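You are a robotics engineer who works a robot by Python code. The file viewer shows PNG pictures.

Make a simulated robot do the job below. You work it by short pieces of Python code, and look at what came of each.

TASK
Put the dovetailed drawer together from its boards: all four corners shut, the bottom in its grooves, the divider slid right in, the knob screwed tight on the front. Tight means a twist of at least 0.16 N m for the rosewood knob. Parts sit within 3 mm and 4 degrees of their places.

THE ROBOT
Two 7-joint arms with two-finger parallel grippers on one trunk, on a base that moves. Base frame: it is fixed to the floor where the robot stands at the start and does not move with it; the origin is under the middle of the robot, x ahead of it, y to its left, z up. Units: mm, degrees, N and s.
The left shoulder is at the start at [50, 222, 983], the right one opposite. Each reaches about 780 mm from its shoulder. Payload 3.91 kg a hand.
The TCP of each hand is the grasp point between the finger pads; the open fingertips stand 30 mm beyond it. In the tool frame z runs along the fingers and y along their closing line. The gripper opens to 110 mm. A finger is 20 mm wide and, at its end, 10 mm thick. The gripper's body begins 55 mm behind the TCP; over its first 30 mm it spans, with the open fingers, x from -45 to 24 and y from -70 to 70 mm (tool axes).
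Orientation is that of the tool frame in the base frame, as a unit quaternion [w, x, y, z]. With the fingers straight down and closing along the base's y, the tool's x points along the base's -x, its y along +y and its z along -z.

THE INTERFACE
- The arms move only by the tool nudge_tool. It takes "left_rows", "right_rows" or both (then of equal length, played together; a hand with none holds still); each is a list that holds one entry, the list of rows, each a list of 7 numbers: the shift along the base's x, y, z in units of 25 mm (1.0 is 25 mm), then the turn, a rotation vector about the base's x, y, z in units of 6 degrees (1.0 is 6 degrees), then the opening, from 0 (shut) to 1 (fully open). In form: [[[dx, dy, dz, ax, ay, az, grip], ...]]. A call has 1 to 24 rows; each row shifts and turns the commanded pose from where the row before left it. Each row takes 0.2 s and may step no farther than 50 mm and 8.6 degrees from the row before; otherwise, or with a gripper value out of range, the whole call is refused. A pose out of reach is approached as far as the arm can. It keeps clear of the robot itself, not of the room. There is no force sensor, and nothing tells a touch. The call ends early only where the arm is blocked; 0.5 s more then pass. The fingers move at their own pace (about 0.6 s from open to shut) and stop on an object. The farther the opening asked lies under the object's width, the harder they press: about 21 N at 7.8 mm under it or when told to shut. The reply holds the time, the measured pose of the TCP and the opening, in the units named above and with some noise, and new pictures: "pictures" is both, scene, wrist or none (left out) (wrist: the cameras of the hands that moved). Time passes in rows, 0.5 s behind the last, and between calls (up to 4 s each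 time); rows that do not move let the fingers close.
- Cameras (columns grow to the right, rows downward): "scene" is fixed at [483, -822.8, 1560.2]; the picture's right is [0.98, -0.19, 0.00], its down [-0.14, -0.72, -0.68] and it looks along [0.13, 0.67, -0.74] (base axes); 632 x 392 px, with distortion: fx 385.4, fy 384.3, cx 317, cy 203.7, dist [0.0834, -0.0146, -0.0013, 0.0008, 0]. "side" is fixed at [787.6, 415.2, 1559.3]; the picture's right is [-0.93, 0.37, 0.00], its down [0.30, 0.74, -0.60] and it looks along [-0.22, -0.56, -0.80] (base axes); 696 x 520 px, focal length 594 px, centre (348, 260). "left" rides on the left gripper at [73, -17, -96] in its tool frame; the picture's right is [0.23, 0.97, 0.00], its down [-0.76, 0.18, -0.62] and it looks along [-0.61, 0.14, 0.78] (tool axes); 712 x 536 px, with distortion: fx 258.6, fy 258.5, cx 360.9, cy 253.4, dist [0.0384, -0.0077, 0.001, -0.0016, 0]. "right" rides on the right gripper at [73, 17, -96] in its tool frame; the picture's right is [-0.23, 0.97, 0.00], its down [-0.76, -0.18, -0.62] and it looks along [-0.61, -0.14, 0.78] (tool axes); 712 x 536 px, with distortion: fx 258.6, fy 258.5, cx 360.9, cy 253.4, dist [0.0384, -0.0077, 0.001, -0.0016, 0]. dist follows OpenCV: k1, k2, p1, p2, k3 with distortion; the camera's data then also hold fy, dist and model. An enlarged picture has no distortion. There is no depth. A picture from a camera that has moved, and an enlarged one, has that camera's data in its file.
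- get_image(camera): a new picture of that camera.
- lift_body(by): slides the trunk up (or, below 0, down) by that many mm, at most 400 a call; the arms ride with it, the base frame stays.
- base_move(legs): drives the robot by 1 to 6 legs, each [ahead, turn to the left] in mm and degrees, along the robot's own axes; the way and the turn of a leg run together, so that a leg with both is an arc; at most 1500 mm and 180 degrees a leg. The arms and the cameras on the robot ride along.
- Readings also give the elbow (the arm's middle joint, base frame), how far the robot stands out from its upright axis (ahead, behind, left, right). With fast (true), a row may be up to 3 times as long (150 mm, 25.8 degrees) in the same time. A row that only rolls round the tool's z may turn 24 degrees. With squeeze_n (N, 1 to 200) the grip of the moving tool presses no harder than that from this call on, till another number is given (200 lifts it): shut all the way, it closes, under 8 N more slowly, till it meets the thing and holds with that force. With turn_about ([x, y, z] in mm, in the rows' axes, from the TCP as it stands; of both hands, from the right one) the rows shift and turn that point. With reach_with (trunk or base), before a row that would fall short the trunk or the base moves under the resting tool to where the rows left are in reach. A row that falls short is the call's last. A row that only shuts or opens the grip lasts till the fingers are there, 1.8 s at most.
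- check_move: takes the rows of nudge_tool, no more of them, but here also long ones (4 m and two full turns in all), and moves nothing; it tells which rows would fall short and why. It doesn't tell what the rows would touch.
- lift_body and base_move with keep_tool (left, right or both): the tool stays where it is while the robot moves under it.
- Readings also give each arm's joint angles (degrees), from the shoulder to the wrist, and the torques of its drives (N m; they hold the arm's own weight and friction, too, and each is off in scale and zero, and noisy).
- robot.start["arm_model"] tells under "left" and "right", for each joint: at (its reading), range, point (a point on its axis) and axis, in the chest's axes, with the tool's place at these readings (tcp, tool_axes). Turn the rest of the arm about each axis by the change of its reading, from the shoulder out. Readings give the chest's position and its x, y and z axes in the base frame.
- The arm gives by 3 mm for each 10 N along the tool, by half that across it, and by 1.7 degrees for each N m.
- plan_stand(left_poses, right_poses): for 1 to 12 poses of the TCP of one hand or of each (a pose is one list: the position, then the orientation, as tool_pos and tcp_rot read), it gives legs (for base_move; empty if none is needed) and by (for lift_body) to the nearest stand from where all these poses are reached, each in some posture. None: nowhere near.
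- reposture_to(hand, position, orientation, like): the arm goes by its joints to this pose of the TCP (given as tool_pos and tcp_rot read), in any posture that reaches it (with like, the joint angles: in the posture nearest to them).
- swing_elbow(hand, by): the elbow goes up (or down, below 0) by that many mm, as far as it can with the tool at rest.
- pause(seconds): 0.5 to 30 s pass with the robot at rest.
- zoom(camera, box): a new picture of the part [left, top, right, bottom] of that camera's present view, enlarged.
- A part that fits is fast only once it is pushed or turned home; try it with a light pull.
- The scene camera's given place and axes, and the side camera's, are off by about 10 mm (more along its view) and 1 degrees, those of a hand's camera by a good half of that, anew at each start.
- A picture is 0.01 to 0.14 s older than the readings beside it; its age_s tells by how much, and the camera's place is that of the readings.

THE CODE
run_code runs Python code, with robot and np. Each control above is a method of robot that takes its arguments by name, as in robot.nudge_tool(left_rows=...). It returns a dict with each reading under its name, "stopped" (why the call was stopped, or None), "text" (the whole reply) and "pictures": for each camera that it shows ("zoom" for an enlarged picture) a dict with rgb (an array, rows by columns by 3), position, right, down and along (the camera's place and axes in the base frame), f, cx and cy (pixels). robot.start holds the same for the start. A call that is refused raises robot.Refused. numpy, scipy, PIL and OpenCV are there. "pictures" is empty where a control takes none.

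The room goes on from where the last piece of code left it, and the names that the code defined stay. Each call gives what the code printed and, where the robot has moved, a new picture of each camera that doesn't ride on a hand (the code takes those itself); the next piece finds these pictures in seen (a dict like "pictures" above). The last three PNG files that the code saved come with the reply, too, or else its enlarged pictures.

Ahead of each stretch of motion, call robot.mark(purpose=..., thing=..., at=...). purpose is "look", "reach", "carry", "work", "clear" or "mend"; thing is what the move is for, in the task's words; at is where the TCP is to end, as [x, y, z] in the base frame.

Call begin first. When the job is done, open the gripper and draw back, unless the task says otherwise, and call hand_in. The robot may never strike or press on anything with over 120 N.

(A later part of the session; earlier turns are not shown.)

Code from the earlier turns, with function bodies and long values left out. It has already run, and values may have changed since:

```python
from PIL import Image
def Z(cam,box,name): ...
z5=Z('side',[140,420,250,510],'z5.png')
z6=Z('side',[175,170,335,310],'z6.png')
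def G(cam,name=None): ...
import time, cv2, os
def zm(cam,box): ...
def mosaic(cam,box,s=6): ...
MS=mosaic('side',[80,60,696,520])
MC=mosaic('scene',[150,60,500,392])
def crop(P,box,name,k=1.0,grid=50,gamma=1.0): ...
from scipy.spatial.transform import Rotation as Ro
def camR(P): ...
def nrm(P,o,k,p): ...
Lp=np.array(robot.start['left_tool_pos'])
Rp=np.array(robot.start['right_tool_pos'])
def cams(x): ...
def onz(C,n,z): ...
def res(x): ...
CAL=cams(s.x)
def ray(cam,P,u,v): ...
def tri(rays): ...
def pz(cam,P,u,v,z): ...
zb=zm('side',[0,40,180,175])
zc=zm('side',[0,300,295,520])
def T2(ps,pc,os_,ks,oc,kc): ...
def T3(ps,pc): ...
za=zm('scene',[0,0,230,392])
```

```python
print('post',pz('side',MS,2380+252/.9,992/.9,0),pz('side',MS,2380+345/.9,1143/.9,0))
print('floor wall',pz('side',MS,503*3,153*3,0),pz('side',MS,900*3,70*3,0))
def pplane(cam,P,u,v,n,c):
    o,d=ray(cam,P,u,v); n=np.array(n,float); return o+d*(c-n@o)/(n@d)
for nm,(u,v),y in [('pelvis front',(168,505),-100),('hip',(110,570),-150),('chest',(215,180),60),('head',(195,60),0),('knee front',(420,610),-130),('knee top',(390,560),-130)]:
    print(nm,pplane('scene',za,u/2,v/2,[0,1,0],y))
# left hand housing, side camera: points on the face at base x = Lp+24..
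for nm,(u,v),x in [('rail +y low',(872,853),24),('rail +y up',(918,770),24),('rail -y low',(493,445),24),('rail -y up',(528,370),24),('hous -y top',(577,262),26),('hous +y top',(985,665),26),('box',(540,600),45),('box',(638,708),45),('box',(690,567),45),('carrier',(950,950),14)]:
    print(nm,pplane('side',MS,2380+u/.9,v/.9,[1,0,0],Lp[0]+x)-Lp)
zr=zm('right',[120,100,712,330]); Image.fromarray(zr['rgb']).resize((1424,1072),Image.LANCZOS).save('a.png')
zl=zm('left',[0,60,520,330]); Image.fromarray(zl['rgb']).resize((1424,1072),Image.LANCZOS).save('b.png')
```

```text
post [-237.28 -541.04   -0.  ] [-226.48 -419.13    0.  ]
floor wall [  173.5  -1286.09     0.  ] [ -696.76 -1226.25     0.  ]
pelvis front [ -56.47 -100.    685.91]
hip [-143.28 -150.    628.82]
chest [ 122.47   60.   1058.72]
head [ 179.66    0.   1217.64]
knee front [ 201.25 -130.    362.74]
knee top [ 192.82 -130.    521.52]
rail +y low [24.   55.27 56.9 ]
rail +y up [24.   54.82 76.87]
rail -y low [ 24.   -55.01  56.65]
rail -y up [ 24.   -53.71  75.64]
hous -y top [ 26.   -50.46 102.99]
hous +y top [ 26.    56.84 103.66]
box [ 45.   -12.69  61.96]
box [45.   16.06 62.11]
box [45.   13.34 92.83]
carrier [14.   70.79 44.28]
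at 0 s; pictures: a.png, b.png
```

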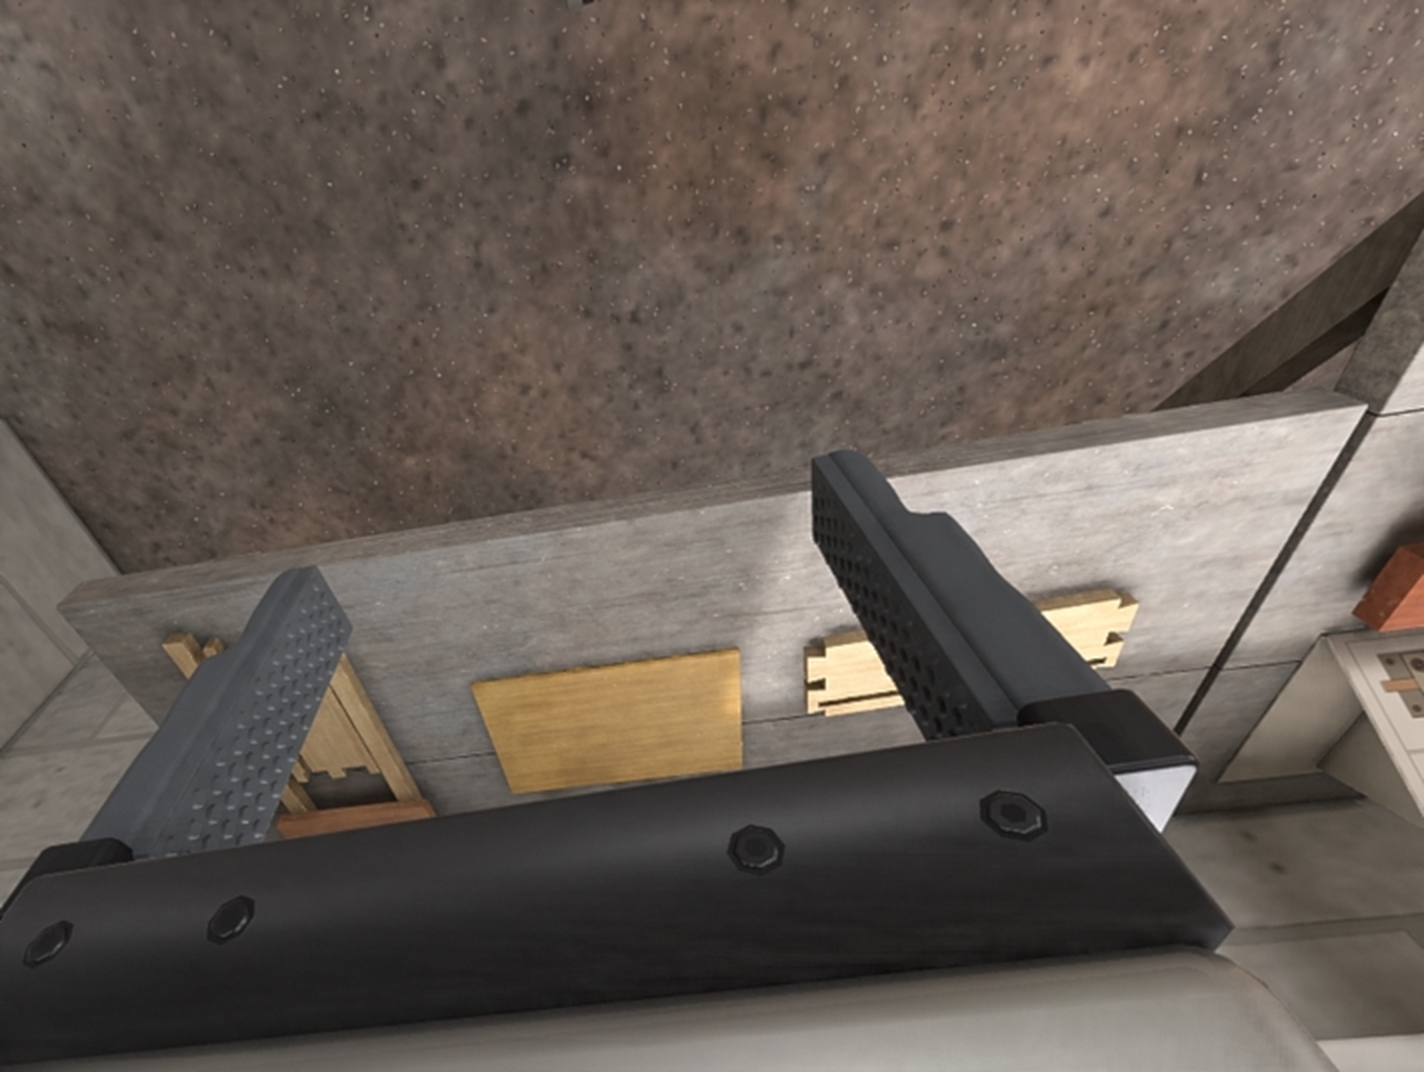

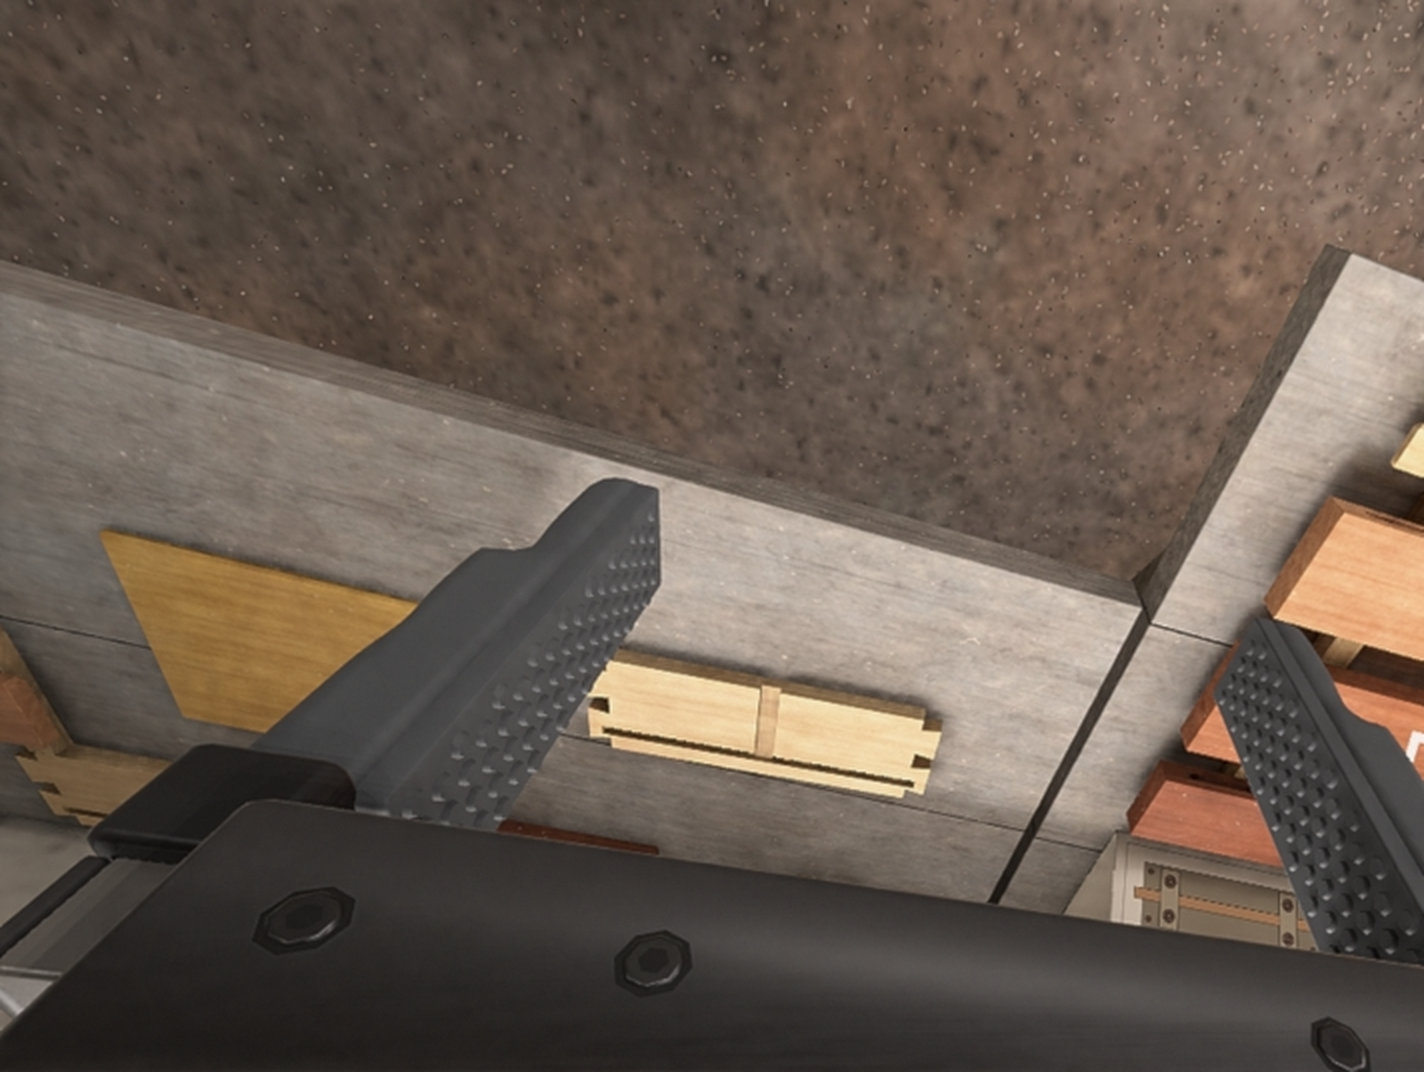

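```python
AM=robot.start['arm_model']
def rv(v): return Ro.from_rotvec(np.radians(np.asarray(v,float))).as_matrix()
def Rx(a): return rv([a,0,0])
def Ry(a): return rv([0,a,0])
def Rz(a): return rv([0,0,a])
def lg(R): return np.degrees(Ro.from_matrix(R).as_rotvec())
def q2R(q): return Ro.from_quat([q[1],q[2],q[3],q[0]]).as_matrix()
def R2q(R): q=Ro.from_matrix(R).as_quat(); return [float(q[3]),float(q[0]),float(q[1]),float(q[2])]
DOWN=np.diag([-1.,1,-1])
def rod(a,t):
    K=np.array([[0,-a[2],a[1]],[a[2],0,-a[0]],[-a[1],a[0],0]]); return np.eye(3)+np.sin(t)*K+(1-np.cos(t))*K@K
for h in AM:
    m=AM[h]; m['P']=np.array(m['point']); m['A']=np.array(m['axis']); m['A']/=np.linalg.norm(m['A'],axis=1)[:,None]; m['rg']=np.array(m['range'])
    u,s_,vt=np.linalg.svd(np.array(m['tool_axes']).T); m['R0']=u@vt
def FK(h,q):
    m=AM[h]; R=np.eye(3); t=np.zeros(3); P=[];A=[]
    for i in range(7):
        P.append(R@m['P'][i]+t); A.append(R@m['A'][i])
        Ri=rod(m['A'][i],np.radians(q[i]-m['at'][i])); t=t+R@(m['P'][i]-Ri@m['P'][i]); R=R@Ri
    return R@np.array(m['tcp'])+t,R@m['R0'],np.array(P),np.array(A)
def JAC(p,P,A): return np.vstack([np.cross(A,p-P).T*np.pi/180,A.T])
def IK(h,p,R,q0,it=60,null=0.0):
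    m=AM[h]; q=np.array(q0,float); lo,hi=m['rg'].T
    for k in range(it):
        pp,RR,P,A=FK(h,q); e=np.r_[p-pp,lg(R@RR.T)*3]
        J=JAC(pp,P,A); J[3:]*=3
        if np.abs(e).max()<0.05 and k>3: break
        w=np.ones(7)
        for _ in range(3):
            Jw=J*w; dq=w*(Jw.T@np.linalg.solve(Jw@Jw.T+0.05*np.eye(6),e))
            bad=((q+dq>hi)&(q>=hi-1e-6))|((q+dq<lo)&(q<=lo+1e-6))
            if not (bad&(w>0)).any(): break
            w[bad]=0
        if null and k<it-10:
            g=-((q-(lo+hi)/2)/((hi-lo)/2))**5; n=np.linalg.svd(J)[2][-1]; dq=dq+null*n*(n@g)
        s=np.abs(dq).max(); dq*=min(1,12/max(s,1e-9)); q=np.clip(q+dq,lo,hi)
    pp,RR,P,A=FK(h,q); return q,np.linalg.norm(p-pp),np.linalg.norm(lg(R@RR.T)),P
def family(h,p,R,chest,n=40,seed=0):
    rng=np.random.default_rng(seed); m=AM[h]; out=[]
    for i in range(n):
        q0=m['rg'][:,0]+(m['rg'][:,1]-m['rg'][:,0])*rng.uniform(0.1,0.9,7)
        q,e,a,P=IK(h,np.array(p,float)-chest,R,q0,it=50)
        if e<0.5 and a<0.3: out.append(np.r_[q,P[3]+chest,P[5]+chest])
    out=np.array(out)
    return out[np.lexsort((out[:,9],np.sign(out[:,5])))] if len(out) else out
def RZX(z,x):
    z=np.array(z,float); z/=np.linalg.norm(z); x=np.array(x,float); x-=z*(x@z); x/=np.linalg.norm(x); return np.c_[x,np.cross(z,x),z]
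np.set_printoptions(precision=0,suppress=True,linewidth=170)
ch=np.array([350,0,982.])
s45=np.sqrt(.5)
tests={'back pick':(np.array([500,-492,788.])-30*np.array([-s45,0,-s45]),RZX([-1,0,-1],[-1,0,1])),
'back place':(np.array([681,157,875.])-25*np.array([0,s45,-s45]),RZX([0,1,-1],[0,-1,-1])),
'front pick':(np.array([878,-123,788.])-30*np.array([0,-s45,-s45]),RZX([0,-1,-1],[0,-1,1])),
'front place':(np.array([681,-69,875.])-25*np.array([0,s45,-s45]),RZX([0,1,-1],[0,-1,-1]))}
for k,(p,R) in tests.items():
    print(k); F=family('right',p,R,ch,30); print(F[::2])
```

```text
back pick
[[  94.   -6.  101.  109. -137.  -73.  -91.  698. -212. 1001.  656. -492.  944.]
 [  53.   -1.   65.  109.   74.  110.   67.  642. -237.  808.  656. -492.  944.]
 [  66.   -5.   77.  109.   65.   96.   73.  675. -214.  867.  656. -492.  944.]
 [  89.   -7.   96.  109.   48.   77.   85.  698. -208.  973.  656. -492.  944.]]
back place
[[  37.  -23.  -32.  111.   41. -114.  -20.  577.  -96.  778.  681.    5. 1027.]
 [  47.  -10.  -41.  111.   55. -102.   -8.  623. -157.  795.  681.    5. 1027.]
 [  69.    8.  -61.  111.   74.  -76.    4.  681. -246.  884.  681.    5. 1027.]
 [ 139.    2. -128.  111. -164.  -13.  -70.  605. -214. 1199.  681.    5. 1027.]
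 [  39.  -20.  -34.  111. -136.  112.  163.  587. -109.  779.  681.    5. 1027.]
 [  91.   15.  -82.  111.  -92.   53. -172.  692. -281.  989.  681.    5. 1027.]
 [  92.   15.  -83.  111.  -92.   52. -172.  692. -281.  992.  681.    5. 1027.]
 [  92.   15.  -83.  111.  -91.   51. -172.  692. -282.  995.  681.    5. 1027.]
 [ 124.   10. -114.  111.  -55.   20.  172.  649. -258. 1142.  681.    5. 1027.]]
front pick
[[ 109.  -15. -146.   52.  117.  -95.  -42.  674. -134. 1061.  878.   33.  944.]
 [  94.   -3. -107.   52. -104.  115.  141.  696. -185.  995.  878.   32.  944.]
 [ 110.  -16. -147.   53.  -62.   95.  138.  673. -132. 1063.  878.   32.  944.]]
front place
[[  39.   26.  -15.  130.   90. -106.  -16.  586. -348.  786.  681. -221. 1027.]
 [  48.   44.  -29.  130.   98.  -87.  -17.  577. -421.  847.  681. -221. 1027.]
 [ -31.  134.   32.  130.  164.  -31.  -69.  527. -428. 1157.  681. -221. 1027.]
 [ 120.   61. -114.  130.  -52.   44.  143.  543. -473. 1056.  681. -221. 1027.]
 [ -41.  127.   43.  130.  -34.   35.  128.  534. -453. 1116.  681. -221. 1027.]
 [ -36.  130.   38.  130.  -27.   33.  122.  531. -443. 1133.  681. -221. 1027.]
 [ 147.   47. -147.  130.  -19.   31.  114.  528. -432. 1151.  681. -221. 1027.]]
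at 0 s; pictures: none, as the robot has not moved
```

```python
np.set_printoptions(precision=2,suppress=True,linewidth=170)
for h in ('left','right'):
    p,R,P,A=FK(h,np.zeros(7)); print(h,p); print(R); print(np.c_[P,A])
# probe check_move
r=robot.check_move(right_rows=[[[4,-4,-4,0,0,0,1],[0,0,0,0,0,-15,1]]]); print(r['text']); print(r.keys())
print(robot.plan_stand(right_poses=[[*map(float,tests['front pick'][0]),*R2q(tests['front pick'][1])],[*map(float,tests['back pick'][0]),*R2q(tests['back pick'][1])]])['text'])
```

```text
left [  49.98  222.11 -775.68]
[[-1.  0.  0.]
 [ 0.  1. -0.]
 [-0. -0. -1.]]
[[  50.    157.8     0.      0.     -1.      0.  ]
 [  50.    222.2     0.      1.      0.     -0.  ]
 [  49.97  222.18  -89.31    0.      0.      1.  ]
 [  69.92  222.18 -297.64    0.     -1.      0.  ]
 [  49.96  222.22 -389.76    0.      0.      1.  ]
 [  49.95  222.16 -585.68    0.     -1.      0.  ]
 [  49.98  222.15 -640.68   -0.      0.      1.  ]]
right [  49.91 -222.28 -775.68]
[[-1.  0.  0.]
 [ 0.  1. -0.]
 [-0. -0. -1.]]
[[  50.   -157.8     0.      0.     -1.      0.  ]
 [  50.   -222.2     0.     -1.      0.      0.  ]
 [  50.   -222.22  -89.3    -0.     -0.     -1.  ]
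 [  69.92 -222.22 -297.64   -0.     -1.      0.  ]
 [  49.92 -222.29 -389.87   -0.     -0.     -1.  ]
 [  49.91 -222.23 -585.68   -0.     -1.      0.  ]
 [  49.87 -222.29 -640.68    0.     -0.     -1.  ]]
every row is in reach
dict_keys(['stopped', 'text', 'every row is in reach', 'pictures'])
legs: [[300.0, 0.0], [0.0, 30.0]]
by: 0.0
at 0 s; pictures: scene, side
```

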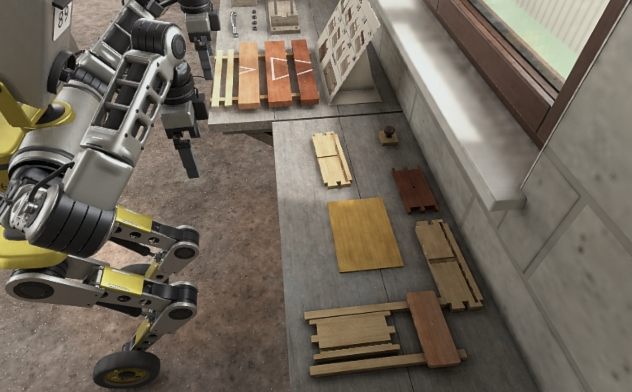

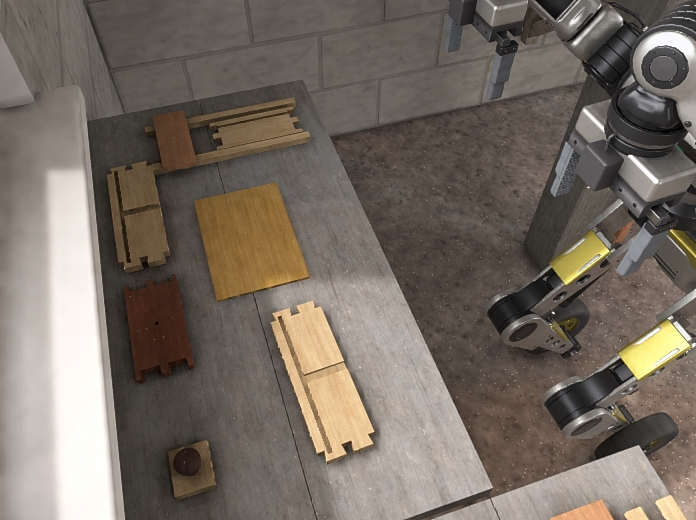

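```python
EU=np.array([20,0,-297.64]); FO=np.array([-20,0,-288.04])
PS=np.radians(np.arange(-180,180,4.))
_q4=np.linspace(8,150,600); _d=np.array([np.linalg.norm(EU+Ry(-a)@FO) for a in _q4])
def allik(h,p,R,chest,head=0.):
    """rows: swivel samples; returns q[2(shoulder)][2(wrist)][n][7], elbow[n], wrist"""
    s=1 if h=='left' else -1; H=Rz(head); S=np.array([50,222.2*s,0])
    Wb=np.asarray(p,float)-190*R[:,2]; W=H.T@(Wb-chest)-S; Rl=H.T@R; d=np.linalg.norm(W)
    if d>_d[0] or d<_d[-1]: return None
    q4=np.interp(-d,-_d,_q4); w=EU+Ry(-q4)@FO
    a=w/d; b=EU-a*(EU@a); b/=np.linalg.norm(b); F0=np.c_[a,b,np.cross(a,b)]
    u=W/d; ref=np.array([-0.8,-0.6*s,0.0]); 
    v=np.cross(u,ref); v/=np.linalg.norm(v); t=np.cross(u,v)
    B=np.cos(PS)[:,None]*v+np.sin(PS)[:,None]*t
    F1=np.stack([np.tile(u,(len(PS),1)),B,np.cross(u,B)],2); R3=F1@F0.T
    el=(R3@EU+S)@H.T+chest
    e=Ro.from_matrix(R3).as_euler('YXZ',degrees=True)
    R5=(R3@Ry(-q4)).transpose(0,2,1)@(Rl@DOWN.T)
    g=Ro.from_matrix(R5).as_euler('ZYZ',degrees=True)
    wrap=lambda x:(x+180)%360-180
    Q=np.zeros((2,2,len(PS),7))
    for i in range(2):
        sh=np.c_[-e[:,0],s*e[:,1],s*e[:,2]] if i==0 else np.c_[wrap(-e[:,0]+180),wrap(180-s*e[:,1]),wrap(s*e[:,2]+180)]
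        for j in range(2):
            wr=np.c_[wrap(s*g[:,0]+180),g[:,1],wrap(s*g[:,2]+180)] if j==0 else np.c_[s*g[:,0],-g[:,1],s*g[:,2]]
            Q[i,j]=np.c_[sh,np.full(len(PS),q4),wr]
    return Q,el,Wb
RG=AM['left']['rg']
def margin(Q): return np.minimum(Q-RG[:,0],RG[:,1]-Q).min(-1)
def show(h,name,p,R,chest,head=0.,step=4):
    o=allik(h,p,R,chest,head)
    if o is None: print(name,'UNREACH'); return
    Q,el,W=o; print(name,'wrist',W.round())
    for j in range(2):
        m=margin(Q[0,j]); idx=np.where(m>0)[0]
        if len(idx)==0: continue
        idx=idx[np.argsort(el[idx,2])]
        for k in sorted(set([idx[0],idx[-1],idx[np.argmax(m[idx])]]),key=lambda k:el[k,2]): print('   ','+-'[j],Q[0,j,k].round().astype(int),el[k].round().astype(int),'m',round(m[k]))
import warnings; warnings.filterwarnings('ignore')
show('right','start',Rp,DOWN,np.array([0,0,982.]))
ch=np.array([350,0,1060.])
def tip(c,z,x,back=30):
    R=RZX(z,x); return np.array(c,float)-back*R[:,2],R
T={'back drag v cam-x':tip([715,-503,782],[0,0,-1],[-1,0,0]),'back drag v cam+x':tip([715,-503,782],[0,0,-1],[1,0,0]),
'back pick v cam-x':tip([505,-492,782],[0,0,-1],[-1,0,0]),'back pick v cam+x':tip([505,-492,782],[0,0,-1],[1,0,0]),
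'back pick 35 cam-x':tip([505,-492,787],[-.7,0,-1],[-1,0,0]),'back pick 35 cam+x':tip([505,-492,787],[-.7,0,-1],[1,0,0]),
'back place h camup':tip([681,162,875],[0,1,0],[0,0,1]),'back place 35 camup':tip([681,157,875],[0,1,-.7],[0,0,1]),'back place 35 camdown':tip([681,157,875],[0,1,-.7],[0,0,-1]),
'front pick 45 camup':tip([878,-123,788],[0,-1,-1],[0,0,1]),'front pick 45 camdown':tip([878,-123,788],[0,-1,-1],[0,0,-1]),
'front place 45 camup':tip([681,-69,875],[0,1,-1],[0,0,1]),'front place 45 camdown':tip([681,-69,875],[0,1,-1],[0,0,-1]),
'sideB pick 35 camup':tip([869,-375,787],[0,.7,-1],[0,0,1]),'sideB pick 35 camdown':tip([869,-375,787],[0,.7,-1],[0,0,-1])}
for k,(p,R) in T.items(): show('right',k,p,R,ch)
```

```text
start wrist [ 353. -195. 1268.]
    + [ 135   44  -92   97  -52  113 -119] [ 213 -414 1142] m 2
    + [ 157   39 -123   97  -40  100 -132] [ 155 -394 1202] m 13
    + [ 170   28 -144   97  -29   91 -145] [ 113 -353 1243] m 0
    - [ 135   44  -92   97  128 -113   61] [ 213 -414 1142] m 2
    - [ 157   39 -123   97  140 -100   48] [ 155 -394 1202] m 13
    - [ 170   28 -144   97  151  -91   35] [ 113 -353 1243] m 0
back drag v cam-x wrist [ 715. -503. 1002.]
    + [ 56   0  66  95 125 113 100] [ 652 -240  902] m 2
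    + [109   3 121  95  70  58  93] [ 683 -256 1148] m 26
    + [133  25 146  95  17  35 125] [ 606 -359 1227] m 1
    - [  10   56   13   95   55 -113   -3] [ 446 -470  901] m 2
    - [  97   88 -108   95   89  -79    7] [ 432 -519 1058] m 36
    - [ 133   25  146   95 -163  -35  -55] [ 606 -359 1227] m 1
back drag v cam+x wrist [ 715. -503. 1002.]
    + [  10   56   13   95 -125  113   -3] [ 446 -470  901] m 2
    + [  97   88 -108   95  -91   79    7] [ 432 -519 1058] m 36
    + [133  25 146  95  17  35 -55] [ 606 -359 1227] m 1
    - [  56    0   66   95  -55 -113  100] [ 652 -240  902] m 2
    - [ 109    3  121   95 -110  -58   93] [ 683 -256 1148] m 26
    - [ 133   25  146   95 -163  -35  125] [ 606 -359 1227] m 1
back pick v cam-x wrist [ 505. -492. 1002.]
    + [ 56   4  88 127 116 113  55] [ 646 -263  896] m 2
    + [ 74   5  96 127 106  96  48] [ 683 -266  975] m 17
    + [165  37 117 127  -7  13 117] [ 468 -415 1278] m 5
    - [  56    4   88  127  -64 -113 -125] [ 646 -263  896] m 2
    - [  74    5   96  127  -74  -96 -132] [ 683 -266  975] m 17
    - [169  38 116 127 157 -14 -48] [ 451 -421 1277] m 1
back pick v cam+x wrist [ 505. -492. 1002.]
    + [  56    4   88  127  116  113 -125] [ 646 -263  896] m 2
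    + [  74    5   96  127  106   96 -132] [ 683 -266  975] m 17
    + [165  37 117 127  -7  13 -63] [ 468 -415 1278] m 5
    - [  56    4   88  127  -64 -113   55] [ 646 -263  896] m 2
    - [ 74   5  96 127 -74 -96  48] [ 683 -266  975] m 17
    - [169  38 116 127 157 -14 132] [ 451 -421 1277] m 1
back pick 35 cam-x wrist [ 631. -492.  967.]
    + [ 42  -2  68 110  95 114  75] [ 605 -232  844] m 1
    + [105   3 120 110  43  53  97] [ 689 -257 1125] m 26
    + [142  36 144 110 -36  49 162] [ 556 -408 1233] m 3
    - [  42   -2   68  110  -85 -114 -105] [ 605 -232  844] m 1
    - [ 105    3  120  110 -137  -53  -83] [ 689 -257 1125] m 26
    - [142  36 144 110 144 -49 -18] [ 556 -408 1233] m 3
back pick 35 cam+x wrist [ 631. -492.  967.]
    + [  42   -2   68  110   95  114 -105] [ 605 -232  844] m 1
    + [105   3 120 110  43  53 -83] [ 689 -257 1125] m 26
    + [142  36 144 110 -36  49 -18] [ 556 -408 1233] m 3
    - [  42   -2   68  110  -85 -114   75] [ 605 -232  844] m 1
    - [ 105    3  120  110 -137  -53   97] [ 689 -257 1125] m 26
    - [142  36 144 110 144 -49 162] [ 556 -408 1233] m 3
back place h camup wrist [681. -58. 875.]
    + [   6   -4  -30  109 -104   63  -61] [ 449 -192  767] m 19
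    + [ 20  14 -48 109 -91  40 -57] [ 514 -278  790] m 35
    + [ 102    4 -143  109   99   53  172] [ 695 -233 1105] m 0
    - [  6  -4 -30 109  76 -63 119] [ 449 -192  767] m 19
    - [ 20  14 -48 109  89 -40 123] [ 514 -278  790] m 35
    - [ 104    2 -145  109  -79  -57   -8] [ 693 -220 1114] m 2
back place 35 camup wrist [ 681.  -23. 1001.]
    + [  20  -14  -32  115 -138   98  -33] [ 512 -138  797] m 9
    + [  40    8  -52  115 -121   74  -14] [ 599 -248  839] m 29
    + [ 135  -11 -146  115  106   31 -162] [ 618 -152 1252] m 1
    - [ 20 -14 -32 115  42 -98 147] [ 512 -138  797] m 9
    - [ 108   14 -120  115   61   -7 -141] [ 682 -275 1142] m 27
    - [ 135  -11 -146  115  -74  -31   18] [ 618 -152 1252] m 1
back place 35 camdown wrist [ 681.  -23. 1001.]
    + [  20  -14  -32  115 -138   98  147] [ 512 -138  797] m 9
    + [ 108   14 -120  115 -119    7 -141] [ 682 -275 1142] m 27
    + [ 135  -11 -146  115  106   31   18] [ 618 -152 1252] m 1
    - [ 20 -14 -32 115  42 -98 -33] [ 512 -138  797] m 9
    - [ 40   8 -52 115  59 -74 -14] [ 599 -248  839] m 29
    - [ 135  -11 -146  115  -74  -31 -162] [ 618 -152 1252] m 1
front pick 45 camup wrist [878.  33. 944.]
    + [  79   -5  -95   46 -124  114  139] [ 689 -178 1000] m 1
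    + [  92  -10 -127   46  -89  101  143] [ 691 -157 1056] m 13
    + [  97  -15 -144   46  -71   93  141] [ 684 -133 1079] m 3
    - [  79   -5  -95   46   56 -114  -41] [ 689 -178 1000] m 1
    - [  92  -10 -127   46   91 -101  -37] [ 691 -157 1056] m 13
    - [  97  -15 -144   46  109  -93  -39] [ 684 -133 1079] m 3
front pick 45 camdown wrist [878.  33. 944.]
    + [  79   -5  -95   46 -124  114  -41] [ 689 -178 1000] m 1
    + [  92  -10 -127   46  -89  101  -37] [ 691 -157 1056] m 13
    + [  97  -15 -144   46  -71   93  -39] [ 684 -133 1079] m 3
    - [  79   -5  -95   46   56 -114  139] [ 689 -178 1000] m 1
    - [  92  -10 -127   46   91 -101  143] [ 691 -157 1056] m 13
    - [  97  -15 -144   46  109  -93  141] [ 684 -133 1079] m 3
front place 45 camup wrist [ 681. -225. 1031.]
    + [  21   14   -7  130 -106  115  -32] [ 524 -294  798] m 0
    + [ 24  29 -15 130 -99 100 -29] [ 527 -360  827] m 14
    + [ 133   48 -147  130  -30   22  -67] [ 564 -437 1187] m 0
    - [  21   14   -7  130   74 -115  148] [ 524 -294  798] m 0
    - [  24   29  -15  130   81 -100  151] [ 527 -360  827] m 14
    - [ 133   48 -147  130  150  -22  113] [ 564 -437 1187] m 0
front place 45 camdown wrist [ 681. -225. 1031.]
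    + [  21   14   -7  130 -106  115  148] [ 524 -294  798] m 0
    + [ 24  29 -15 130 -99 100 151] [ 527 -360  827] m 14
    + [ 133   48 -147  130  -30   22  113] [ 564 -437 1187] m 0
    - [  21   14   -7  130   74 -115  -32] [ 524 -294  798] m 0
    - [  24   29  -15  130   81 -100  -29] [ 527 -360  827] m 14
    - [ 133   48 -147  130  150  -22  -67] [ 564 -437 1187] m 0
sideB pick 35 camup wrist [ 869. -501.  967.]
    + [  52   32    2   47 -127  114 -102] [ 610 -381  921] m 1
    + [  87   52 -110   47  -41   81 -106] [ 596 -446 1045] m 34
    + [ 101   19  147   47   58   86 -141] [ 676 -330 1097] m 0
    - [  52   32    2   47   53 -114   78] [ 610 -381  921] m 1
    - [ 82  53 -98  47 132 -83  77] [ 593 -448 1032] m 32
    - [ 101   19  147   47 -122  -86   39] [ 676 -330 1097] m 0
sideB pick 35 camdown wrist [ 869. -501.  967.]
    + [  52   32    2   47 -127  114   78] [ 610 -381  921] m 1
    + [  87   52 -110   47  -41   81   74] [ 596 -446 1045] m 34
    + [101  19 147  47  58  86  39] [ 676 -330 1097] m 0
    - [  52   32    2   47   53 -114 -102] [ 610 -381  921] m 1
    - [  82   53  -98   47  132  -83 -103] [ 593 -448 1032] m 32
    - [ 101   19  147   47 -122  -86 -141] [ 676 -330 1097] m 0
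at 0 s; pictures: none, as the robot has not moved
```

```python
sn=lambda a:np.sin(np.radians(a)); cs=lambda a:np.cos(np.radians(a))
TR={'back drag':tip([715,-503,783],[0,0,-1],[1,0,0]),
'back drag20':tip([715,-503,783],[sn(20),0,-cs(20)],[1,0,0]),
'back pick':tip([505,-492,782],[0,0,-1],[1,0,0]),
'back pick15':tip([505,-492,784],[-sn(15),0,-cs(15)],[1,0,0]),
'back place15':tip([681,162,865],[0,cs(15),-sn(15)],[0,0,1]),
'front pull':tip([935,-126,789],[sn(45),0,-cs(45)],[1,0,0]),
'front pick15':tip([828,-123,784],[0,-sn(15),-cs(15)],[0,1,0]),
'front place15':tip([681,-64,870],[0,cs(15),-sn(15)],[0,0,1]),
'bottom drag':tip([792,-246,785],[sn(20),0,-cs(20)],[1,0,0]),
'bottom drag end':tip([605,-240,785],[sn(20),0,-cs(20)],[1,0,0]),
'pinch0 camL':tip([490,-240,783],[1,0,0],[0,1,0]),'pinch0 camR':tip([490,-240,783],[1,0,0],[0,-1,0]),
'pinch30 camL':tip([490,-260,783],[cs(30),sn(30),0],[0,1,0]),'pinch30 camR':tip([490,-260,783],[cs(30),sn(30),0],[0,-1,0]),
'bot ins0 cam+y':tip([705,44,900],[0,0,-1],[0,1,0]),'bot ins30 cam+y':tip([705,24,900],[0,sn(30),-cs(30)],[0,1,0]),'bot ins30 cam-y':tip([705,24,900],[0,sn(30),-cs(30)],[0,-1,0]),
'B pull':tip([925,-330,789],[sn(45),0,-cs(45)],[1,0,0]),
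'B pick':tip([770,-320,782],[0,0,-1],[0,1,0]),
'div pick':tip([770,-520,795],[0,0,-1],[0,1,0]),'div pick tilt':tip([770,-520,797],[0,-sn(20),-cs(20)],[0,1,0]),
'hold':tip([700,-20,937],[0,0,-1],[0,1,0])}
def elbow_ok(el,h,chest,head):
    s=1 if h=='left' else -1
    e=(el-chest)@Rz(head)
    return ((el[:,2]>860)|(el[:,0]<410))&((s*e[:,1]>215)|(e[:,0]>230))
def best(h,p,R,chest,head,sgn=-1):
    o=allik(h,p,R,chest,head)
    if o is None: return -99,None
    Q,el,W=o; m=margin(Q[0,0]); m2=np.minimum(Q[0,0][:,:6]-RG[:6,0],RG[:6,1]-Q[0,0][:,:6]).min(-1)
    ok=elbow_ok(el,h,chest,head)&(Q[0,0][:,2]<60)
    m=np.where(ok,m,-50); k=np.argmax(m); return m[k],np.r_[Q[0,0,k],el[k]]
stands=[(260,0,0,982),(260,0,0,1060),(260,0,0,1140),(260,0,0,1200),(260,-20,-10,1060),(260,-20,-10,1140),(300,0,0,1140),(300,-25,-10,1140),(220,0,0,1100)]
print(' '*18,stands)
for k,(p,R) in TR.items():
    print(f'{k:18s}',[int(best('right',p,R,np.array([s[0],s[1],s[3]],float),s[2])[0]) for s in stands])
for k,(p,R) in TR.items():
    m,q=best('right',p,R,np.array([260,0,1140.]),0); print(f'{k:18s}',None if q is None else q.round().astype(int))
```

```text
[(260, 0, 0, 982), (260, 0, 0, 1060), (260, 0, 0, 1140), (260, 0, 0, 1200), (260, -20, -10, 1060), (260, -20, -10, 1140), (300, 0, 0, 1140), (300, -25, -10, 1140), (220, 0, 0, 1100)]
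back drag          [28, 36, 45, 50, 37, 44, 46, 44, 41]
back drag20        [42, 52, 58, 66, 53, 62, 50, 53, 58]
back pick          [-3, 15, 23, 30, 27, 33, 20, 26, 24]
back pick15        [-2, 11, 24, 46, 23, 35, 18, 35, 27]
back place15       [45, 45, 42, 38, 28, 25, 45, 28, 40]
front pull         [39, 31, 26, 22, 27, 22, 19, 25, 36]
front pick15       [26, 29, 27, 21, -99, -99, 33, 12, -99]
front place15      [36, 41, 50, 60, 51, 58, 41, 49, 56]
bottom drag        [43, 45, 45, 42, 48, 47, 41, 43, 50]
bottom drag end    [0, 2, 9, 13, 10, 17, 3, 9, 13]
pinch0 camL        [-3, 13, 31, 36, 12, 31, 28, 31, 21]
pinch0 camR        [-3, 13, 30, 36, 12, 29, 28, 29, 21]
pinch30 camL       [1, 18, 38, 43, 18, 36, 37, 35, 29]
pinch30 camR       [4, 18, 38, 43, 18, 36, 37, 35, 29]
bot ins0 cam+y     [25, 27, 27, 27, 9, 9, 29, 12, 24]
bot ins30 cam+y    [49, 47, 47, 50, 33, 33, 37, 36, 47]
bot ins30 cam-y    [28, 27, 26, 27, 30, 30, 19, 26, 32]
B pull             [46, 40, 32, 29, 45, 41, 22, 27, 47]
B pick             [31, 38, 43, 49, 38, 42, 43, 43, 40]
div pick           [28, 35, 39, 25, 32, 20, 43, 43, -99]
div pick tilt      [27, 35, 42, 48, 35, 41, 41, 39, 39]
hold               [30, 34, 37, 38, 21, 22, 39, 24, 33]
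back drag          [  79   66 -101   67  -86   68    1  447 -485 1108]
back drag20        [  48   79  -69   85  -99   49    7  371 -511 1095]
back pick          [ -40   55   36  112 -118   91    0  217 -472 1006]
back pick15        [ -41   78   21  103 -101   87    8  289 -515 1087]
back place15       [  60   19  -90   84  -36   22  -87  559 -301  996]
front pull         [  83   17 -120   64 -138   38   86  596 -292 1093]
front pick15       [  75    5  -91   43 -110   87  -49  598 -228 1062]
front place15      [  60   53  -90   93  -19   44 -107  480 -448 1043]
bottom drag        [  74   48  -96   93 -118   60   53  514 -431 1081]
bottom drag end    [  92   63 -130  134 -141   60   88  457 -481 1132]
pinch0 camL        [ -26   55  -66  112   78   83   37  238 -457  971]
pinch0 camR        [ -35   52  -54  112   73   76 -141  207 -447  974]
pinch30 camL       [ -11   74  -79  105   61   74   63  295 -503 1039]
pinch30 camR       [ -11   74  -79  105   61   74 -117  295 -503 1039]
bot ins0 cam+y     [  90    5  -94   79  -89   86  -16  608 -227 1138]
bot ins30 cam+y    [  87   28  -95   96  -81   56  -26  581 -345 1124]
bot ins30 cam-y    [ 105   23 -120   96  -59   39  146  584 -321 1205]
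B pull             [  77   44 -109   67 -131   25   58  531 -414 1084]
B pick             [  79   48  -99   75  -93   72  -62  519 -430 1094]
div pick           [  81   52 -105   41  -77   71 -102  506 -444 1103]
div pick tilt      [  80   54 -102   59 -106   73  -78  499 -450 1102]
hold               [ 107   15 -108   91  -74   77  -19  592 -281 1218]
at 0 s; pictures: none, as the robot has not moved
```

```python
lib='''
import numpy as np, cv2
from scipy.spatial import ConvexHull
from scipy.ndimage import map_coordinates, gaussian_filter
from scipy.optimize import least_squares
from scipy.spatial.transform import Rotation as Ro
from PIL import Image
def TT(p=(0,0,0),R=np.eye(3)):
    T=np.eye(4); T[:3,:3]=R; T[:3,3]=p; return T
def ap(T,X): return np.asarray(X,float)@T[:3,:3].T+T[:3,3]
def inv(T): return np.linalg.inv(T)
def hull(V): return np.unique(ConvexHull(np.array(V,float)).equations.round(5),axis=0)
def boxv(x0,x1,y0,y1,z0,z1): return [(x,y,z) for x in (x0,x1) for y in (y0,y1) for z in (z0,z1)]
def loop(P): return [(P[i],P[(i+1)%len(P)]) for i in range(len(P))]
def m_side(W=40,L=106,t=14,a=7.0,b=30.4,fl=2.0,g0=20.7,g1=27.4,gl=111.4,dd=6.65,dp=5):
    o=[]
    for s in (1,-1):
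        o+=[(s*x,s*y) for x,y in [(W,L),(b,L),(b+fl,L+t),(a-fl,L+t),(a,L),(-a,L),(-a+fl,L+t),(-b-fl,L+t),(-b,L),(-W,L)]]
    E=loop([(x,y,0) for x,y in o])+[((x,y,0),(x,y,t)) for x,y in o]
    top=o[:10]+[(-W,dd),(g0,dd),(g0,gl),(g1,gl),(g1,-gl),(g0,-gl),(g0,-dd),(-W,-dd)]+o[10:]
    E+=loop([(x,y,t) for x,y in top]); E+=loop([(x,y,t-dp) for x,y in top[10:18]])
    S=[boxv(-W,W,-L,L,0,t-dp),boxv(g1,W,-L,L,0,t),boxv(-W,g0,dd,L,0,t),boxv(-W,g0,-L,-dd,0,t)]
    for s in (1,-1):
        for u in (1,-1):
            tl=[(u*b,s*L),(u*(b+fl),s*(L+t)),(u*(a-fl),s*(L+t)),(u*a,s*L)]
            S.append([(x,y,z) for x,y in tl for z in (0,t if u<0 else t-dp)])
        S.append([(x,y,z) for x,y in [(a,s*L),(a-fl,s*(L+t)),(g0,s*L),(g0,s*(L+t))] for z in (0,t)])
        S.append([(x,y,z) for x,y in [(b,s*L),(b+fl,s*(L+t)),(g1,s*L),(g1,s*(L+t))] for z in (0,t)])
        S.append(boxv(g0,g1,s*gl,s*(L+t),0,t))
    return dict(E=np.array(E,float),S=[hull(v) for v in S])
def m_end(W=40,L=71,t=14,a=6.8,b=30.6,fl=2.0,g0=20.7,g1=27.4,dp=5,c=2.0,pl=14):
    # z=0 outer face, z=t inner face
    E=[];S=[boxv(-W,g0,-L,L,0,t),boxv(g1,W,-L,L,0,t),boxv(g0,g1,-L,L,0,t-dp)]
    M=L+pl-c
    for z,aa,bb in ((0,a-fl,b+fl),(t,a,b)):
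        for u in (1,-1): E.append(((u*W,-M,z),(u*W,M,z)))
        for s in (1,-1):
            for x in (aa,-aa,bb,-bb): E.append(((x,s*L,z),(x,s*M,z)))
            E.append(((-aa,s*L,z),(-bb,s*L,z)))
            if z==0: E.append(((aa,s*L,z),(bb,s*L,z)))
            else: E+=[((aa,s*L,z),(g0,s*L,z)),((g1,s*L,z),(bb,s*L,z))]
    for g in (g0,g1): E+=[((g,-L,t),(g,L,t)),((g,-L,t-dp),(g,L,t-dp))]
    for s in (1,-1):
        for (x0,x1,X0,X1) in ((-a+fl,a-fl,-a,a),(b+fl,W,b,W),(-W,-b-fl,-W,-b)):
            cc=c*0.8
            tipq=[(x0+cc,s*(L+pl),cc),(x1-cc,s*(L+pl),cc),(X1-cc,s*(L+pl),t-cc),(X0+cc,s*(L+pl),t-cc)]
            S.append([(x,s*y,z) for y in (L,M) for x,z in ((x0,0),(x1,0),(X1,t),(X0,t))]+tipq)
        for x,X in ((a-fl,a),(b+fl,b)):
            for u in (1,-1): E.append(((u*x,s*L,0),(u*X,s*L,t)))
    return dict(E=np.array(E,float),S=[hull(v) for v in S])
def m_plate(W,L,t,c):
    E=[]
    for z in (0,t):
        for u in (1,-1): E+=[((u*W,-L+c,z),(u*W,L-c,z)),((-W+c,u*L,z),(W-c,u*L,z))]
    V=[(u*x,s*y,z) for u in (1,-1) for s in (1,-1) for x,y in ((W,L-c),(W-c,L)) for z in (0,t)]
    return dict(E=np.array(E,float),S=[hull(V)])
def m_hand(w):
    S=[boxv(-28,28,-57,57,-105,-55),boxv(-47,-24,-18,18,-96,-60),boxv(-45,45,-45,45,-240,-105)]
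    E=[]
    for s in (1,-1):
        S+=[boxv(-10,10,s*w/2,s*(w/2+10),-45,30),boxv(-10.5,10.5,s*w/2,s*(w/2+15),-45,10),boxv(-15,15,s*(w/2-3),s*(w/2+17),-72,-43)]
        E+=[((-10,s*w/2,30),(10,s*w/2,30)),((-10,s*w/2,30),(-10,s*w/2,-40)),((10,s*w/2,30),(10,s*w/2,-40))]
    return dict(E=np.array(E,float),S=[hull(v) for v in S])
def hidden(X,C,objs,eps=0.15):
    hid=np.zeros(len(X),bool)
    for M,T in objs:
        Ti=inv(T); x=ap(Ti,X); d=ap(Ti,C)-x
        for H in M['S']:
            num=-(x@H[:,:3].T+H[:,3]+eps); den=d@H[:,:3].T
            with np.errstate(all='ignore'): tt=num/den
            lo=np.where(den<0,tt,-1e9).max(1); hi=np.where(den>0,tt,1e9).min(1)
            hid|=(np.maximum(lo,0)<np.minimum(hi,1))
    return hid
def proj(V,X):
    q=(np.asarray(X,float)-V['C'])@V['R'].T
    return q[...,:2]/q[...,2:]*V['f']+[V['cx'],V['cy']]
def samples(M,step):
    X=[];D=[];I=[]
    for i,(a,b) in enumerate(M['E']):
        L=np.linalg.norm(b-a); n=max(1,int((L-2)/step))
        for s in (1+(np.arange(n)+.5)/n*(L-2))/L: X.append(a+(b-a)*s); D.append((b-a)/L); I.append(i)
    return np.array(X),np.array(D),np.array(I)
def prep(V):
    if 'g' not in V: V['g']=[gaussian_filter(np.sqrt(V['rgb'][...,k].astype(np.float32)+4)*16,1.0) for k in range(3)]
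def match(V,M,T,occ,rng,step=2.0,thr=2.0):
    prep(V); X,D,I=samples(M,step); Xw=ap(T,X); Dw=D@T[:3,:3].T
    dep=(Xw-V['C'])@V['R'][2]; u=proj(V,Xw); h,w=V['rgb'].shape[:2]
    ok=(dep>10)&(u[:,0]>5)&(u[:,0]<w-5)&(u[:,1]>5)&(u[:,1]<h-5)
    ok[ok]&=~hidden(Xw[ok],V['C'],[(M,T)]+list(occ)+V.get('occ',[]))
    if 'mask' in V: ok[ok]&=V['mask'](u[ok])
    if not ok.any(): return None
    X,Xw,Dw,u,I,dep=X[ok],Xw[ok],Dw[ok],u[ok],I[ok],dep[ok]
    tg=proj(V,Xw+Dw*.5)-proj(V,Xw-Dw*.5); ln=np.linalg.norm(tg,axis=1); tg/=ln[:,None]; n=np.c_[-tg[:,1],tg[:,0]]
    sc=V['f']/dep; r=np.maximum(rng*sc,2.0); K=int(np.ceil(r.max()*2))+3; s=np.arange(-K,K+1)*0.5
    P=u[:,None,None,:]+n[:,None,None,:]*s[None,:,None,None]+(tg*ln[:,None])[:,None,None,:]*np.linspace(-.8,.8,5)[None,None,:,None]-0.5
    pr=np.stack([map_coordinates(g,[P[...,1],P[...,0]],order=1,mode='nearest').mean(2) for g in V['g']],-1)
    G=np.linalg.norm(pr[:,2:]-pr[:,:-2],axis=-1); s=s[1:-1]
    pk=np.zeros_like(G,bool); pk[:,1:-1]=(G[:,1:-1]>=G[:,2:])&(G[:,1:-1]>G[:,:-2])
    score=np.where(pk&(np.abs(s)[None]<=r[:,None]),G*np.exp(-0.5*(s[None]/(r[:,None]*.7))**2),0); k=score.argmax(1); j=np.arange(len(k))
    good=(score[j,k]>0)&(G[j,k]>thr); k=np.clip(k,1,len(s)-2)
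    a,b,c=G[j,k-1],G[j,k],G[j,k+1]; off=s[k]+0.25*(a-c)/np.minimum(a-2*b+c,-1e-6)
    return dict(X=X[good],u=(u+n*off[:,None])[good],n=n[good],sc=sc[good],w=np.clip(b/8,0.3,1)[good],I=I[good],off=(off/sc)[good],nall=len(X))
def dT(T,x,c):
    R=Ro.from_rotvec(np.radians(x[3:6])).as_matrix(); return TT(c-R@c+x[:3],R)@T
def fit(M,T,views,occ=(),dof=(0,1,2,3,4,5),rngs=(3,2,1.2,.7,.5),sig=(5,5,5,3,3,3),step=2.0,verb=True,cen=None):
    T0=T.copy(); c=ap(T,np.array(M['E']).reshape(-1,3).mean(0)) if cen is None else cen; x=np.zeros(6); dof=list(dof); sig=np.array(sig,float)
    for rng in rngs:
        ms=[(V,match(V,M,dT(T0,x,c),occ,rng,step)) for V in views]; ms=[(V,m) for V,m in ms if m is not None and len(m['X'])]
        def rs(y):
            xx=np.zeros(6); xx[dof]=y; Tn=dT(T0,xx,c)
            return np.concatenate([((proj(V,ap(Tn,m['X']))-m['u'])*m['n']).sum(1)/m['sc']*m['w'] for V,m in ms]+[0.3*y/sig[dof]])
        s=least_squares(rs,x[dof],loss='cauchy',f_scale=max(rng*.25,.15)); x[dof]=s.x
    r=s.fun[:-len(dof)]
    if verb: print('fit d',np.round(x,2),'n',[(len(m['X']),m['nall']) for V,m in ms],'med',round(float(np.median(np.abs(r))),3),'sd',np.round(0.5*np.sqrt(np.diag(np.linalg.inv(s.jac.T@s.jac))),2))
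    return dT(T0,x,c)
def overlay(V,objs,name=None,occ=(),k=None,box=None,gamma=0.75,pad=30,maxw=1200):
    pts=[]
    for i,(M,T) in enumerate(objs):
        X,D,I=samples(M,1.5); Xw=ap(T,X); ok=~hidden(Xw,V['C'],list(objs)+list(occ))&((Xw-V['C'])@V['R'][2]>10); pts.append(proj(V,Xw[ok]))
    h,w=V['rgb'].shape[:2]
    if box is None:
        a=np.vstack(pts); box=[max(0,a[:,0].min()-pad),max(0,a[:,1].min()-pad),min(w,a[:,0].max()+pad),min(h,a[:,1].max()+pad)]
    x0,y0,x1,y1=[int(b) for b in box]
    if k is None: k=min(maxw/(x1-x0),1000/(y1-y0),4)
    im=(255*(V['rgb'][y0:y1,x0:x1]/255.)**gamma).astype(np.uint8); im=cv2.resize(im,None,fx=k,fy=k,interpolation=cv2.INTER_CUBIC)
    for i,p in enumerate(pts):
        col=[(255,0,0),(0,255,0),(0,120,255),(255,0,255),(0,255,255),(255,255,0)][i%6]
        for u in p: cv2.circle(im,(int(((u[0]-x0)*k-.5)*8),int(((u[1]-y0)*k-.5)*8)),8,col,-1,cv2.LINE_AA,3)
    if name: Image.fromarray(im).save(name)
    return im
'''
open('vis.py','w').write(lib); exec(lib)
np.set_printoptions(precision=2,suppress=True,linewidth=170)
def VW(P,cam):
    return dict(rgb=P['rgb'],f=P['f'],cx=P['cx'],cy=P['cy'],R=CAL[cam][0],C=CAL[cam][1],cam=cam)
VS=VW(MS,'side'); VC=VW(MC,'scene')
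ZT=779.5
MSIDE=m_side(); MEND=m_end(); MBOT=m_plate(75.3,110,6,2); MDIV=m_plate(30,75.3,12.2,4)
def desc(T): return np.r_[T[:3,3],lg(T[:3,:3])].round(2)
TA=TT((680.8,44,ZT),Rz(-.55)); TB=TT((868.8,-362.5,ZT),Rz(-3)); TF=TT((878,-123,ZT+14),Rz(-3)@Rx(180)); TK=TT((614.2,-497.7,ZT),Rz(-93.2))
TBo=TT((702.4,-241,ZT),Rz(-3.8)); TD=TT((770,-511.8,ZT+14),Rz(-3.3))
t0=time.time()
TA=fit(MSIDE,TA,[VS,VC]); TB=fit(MSIDE,TB,[VS,VC]); TF=fit(MEND,TF,[VS,VC]); TK=fit(MEND,TK,[VS,VC]); TBo=fit(MBOT,TBo,[VS,VC]); TD=fit(MDIV,TD,[VS,VC])
print(time.time()-t0)
for T in (TA,TB,TF,TK,TBo,TD): print(desc(T))
overlay(VS,[(MSIDE,TA)],'a.png'); overlay(VS,[(MEND,TF)],'b.png'); overlay(VC,[(MEND,TK),(MDIV,TD)],'c.png');
```

```text
fit d [0.05 0.08 0.08 0.03 0.13 0.07] n [(939, 955), (878, 953)] med 0.098 sd [0.02 0.06 0.08 0.06 0.15 0.02]
fit d [-0.07 -0.06 -0.12 -0.06 -0.08  0.03] n [(935, 964), (851, 954)] med 0.107 sd [0.03 0.06 0.07 0.04 0.14 0.02]
fit d [-0.13  0.08  0.04  0.01 -0.12 -0.01] n [(384, 390), (313, 372)] med 0.039 sd [0.04 0.08 0.09 0.08 0.17 0.04]
fit d [ 0.21  0.16 -0.05  0.01 -0.02  0.11] n [(528, 568), (572, 578)] med 0.077 sd [0.09 0.03 0.04 0.07 0.05 0.04]
fit d [ 0.29  0.17  0.81 -0.49  0.1   0.21] n [(431, 431), (451, 537)] med 0.114 sd [0.04 0.06 0.07 0.04 0.09 0.03]
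fit d [-0.14 -0.39  0.02  0.09 -0.08 -0.14] n [(285, 285), (194, 285)] med 0.084 sd [0.05 0.07 0.1  0.08 0.28 0.06]
5.553006649017334
[680.84  44.08 779.58   0.03   0.13  -0.48]
[ 868.74 -362.57  779.38   -0.06   -0.08   -2.97]
[ 877.86 -122.92  793.53 -179.92    4.72   -0.18]
[ 614.41 -497.54  779.45    0.02   -0.01  -93.09]
[ 702.68 -240.85  780.31   -0.5     0.08   -3.59]
[ 769.86 -512.18  793.52    0.1    -0.08   -3.44]
at 0 s; pictures: a.png, b.png, c.png
```

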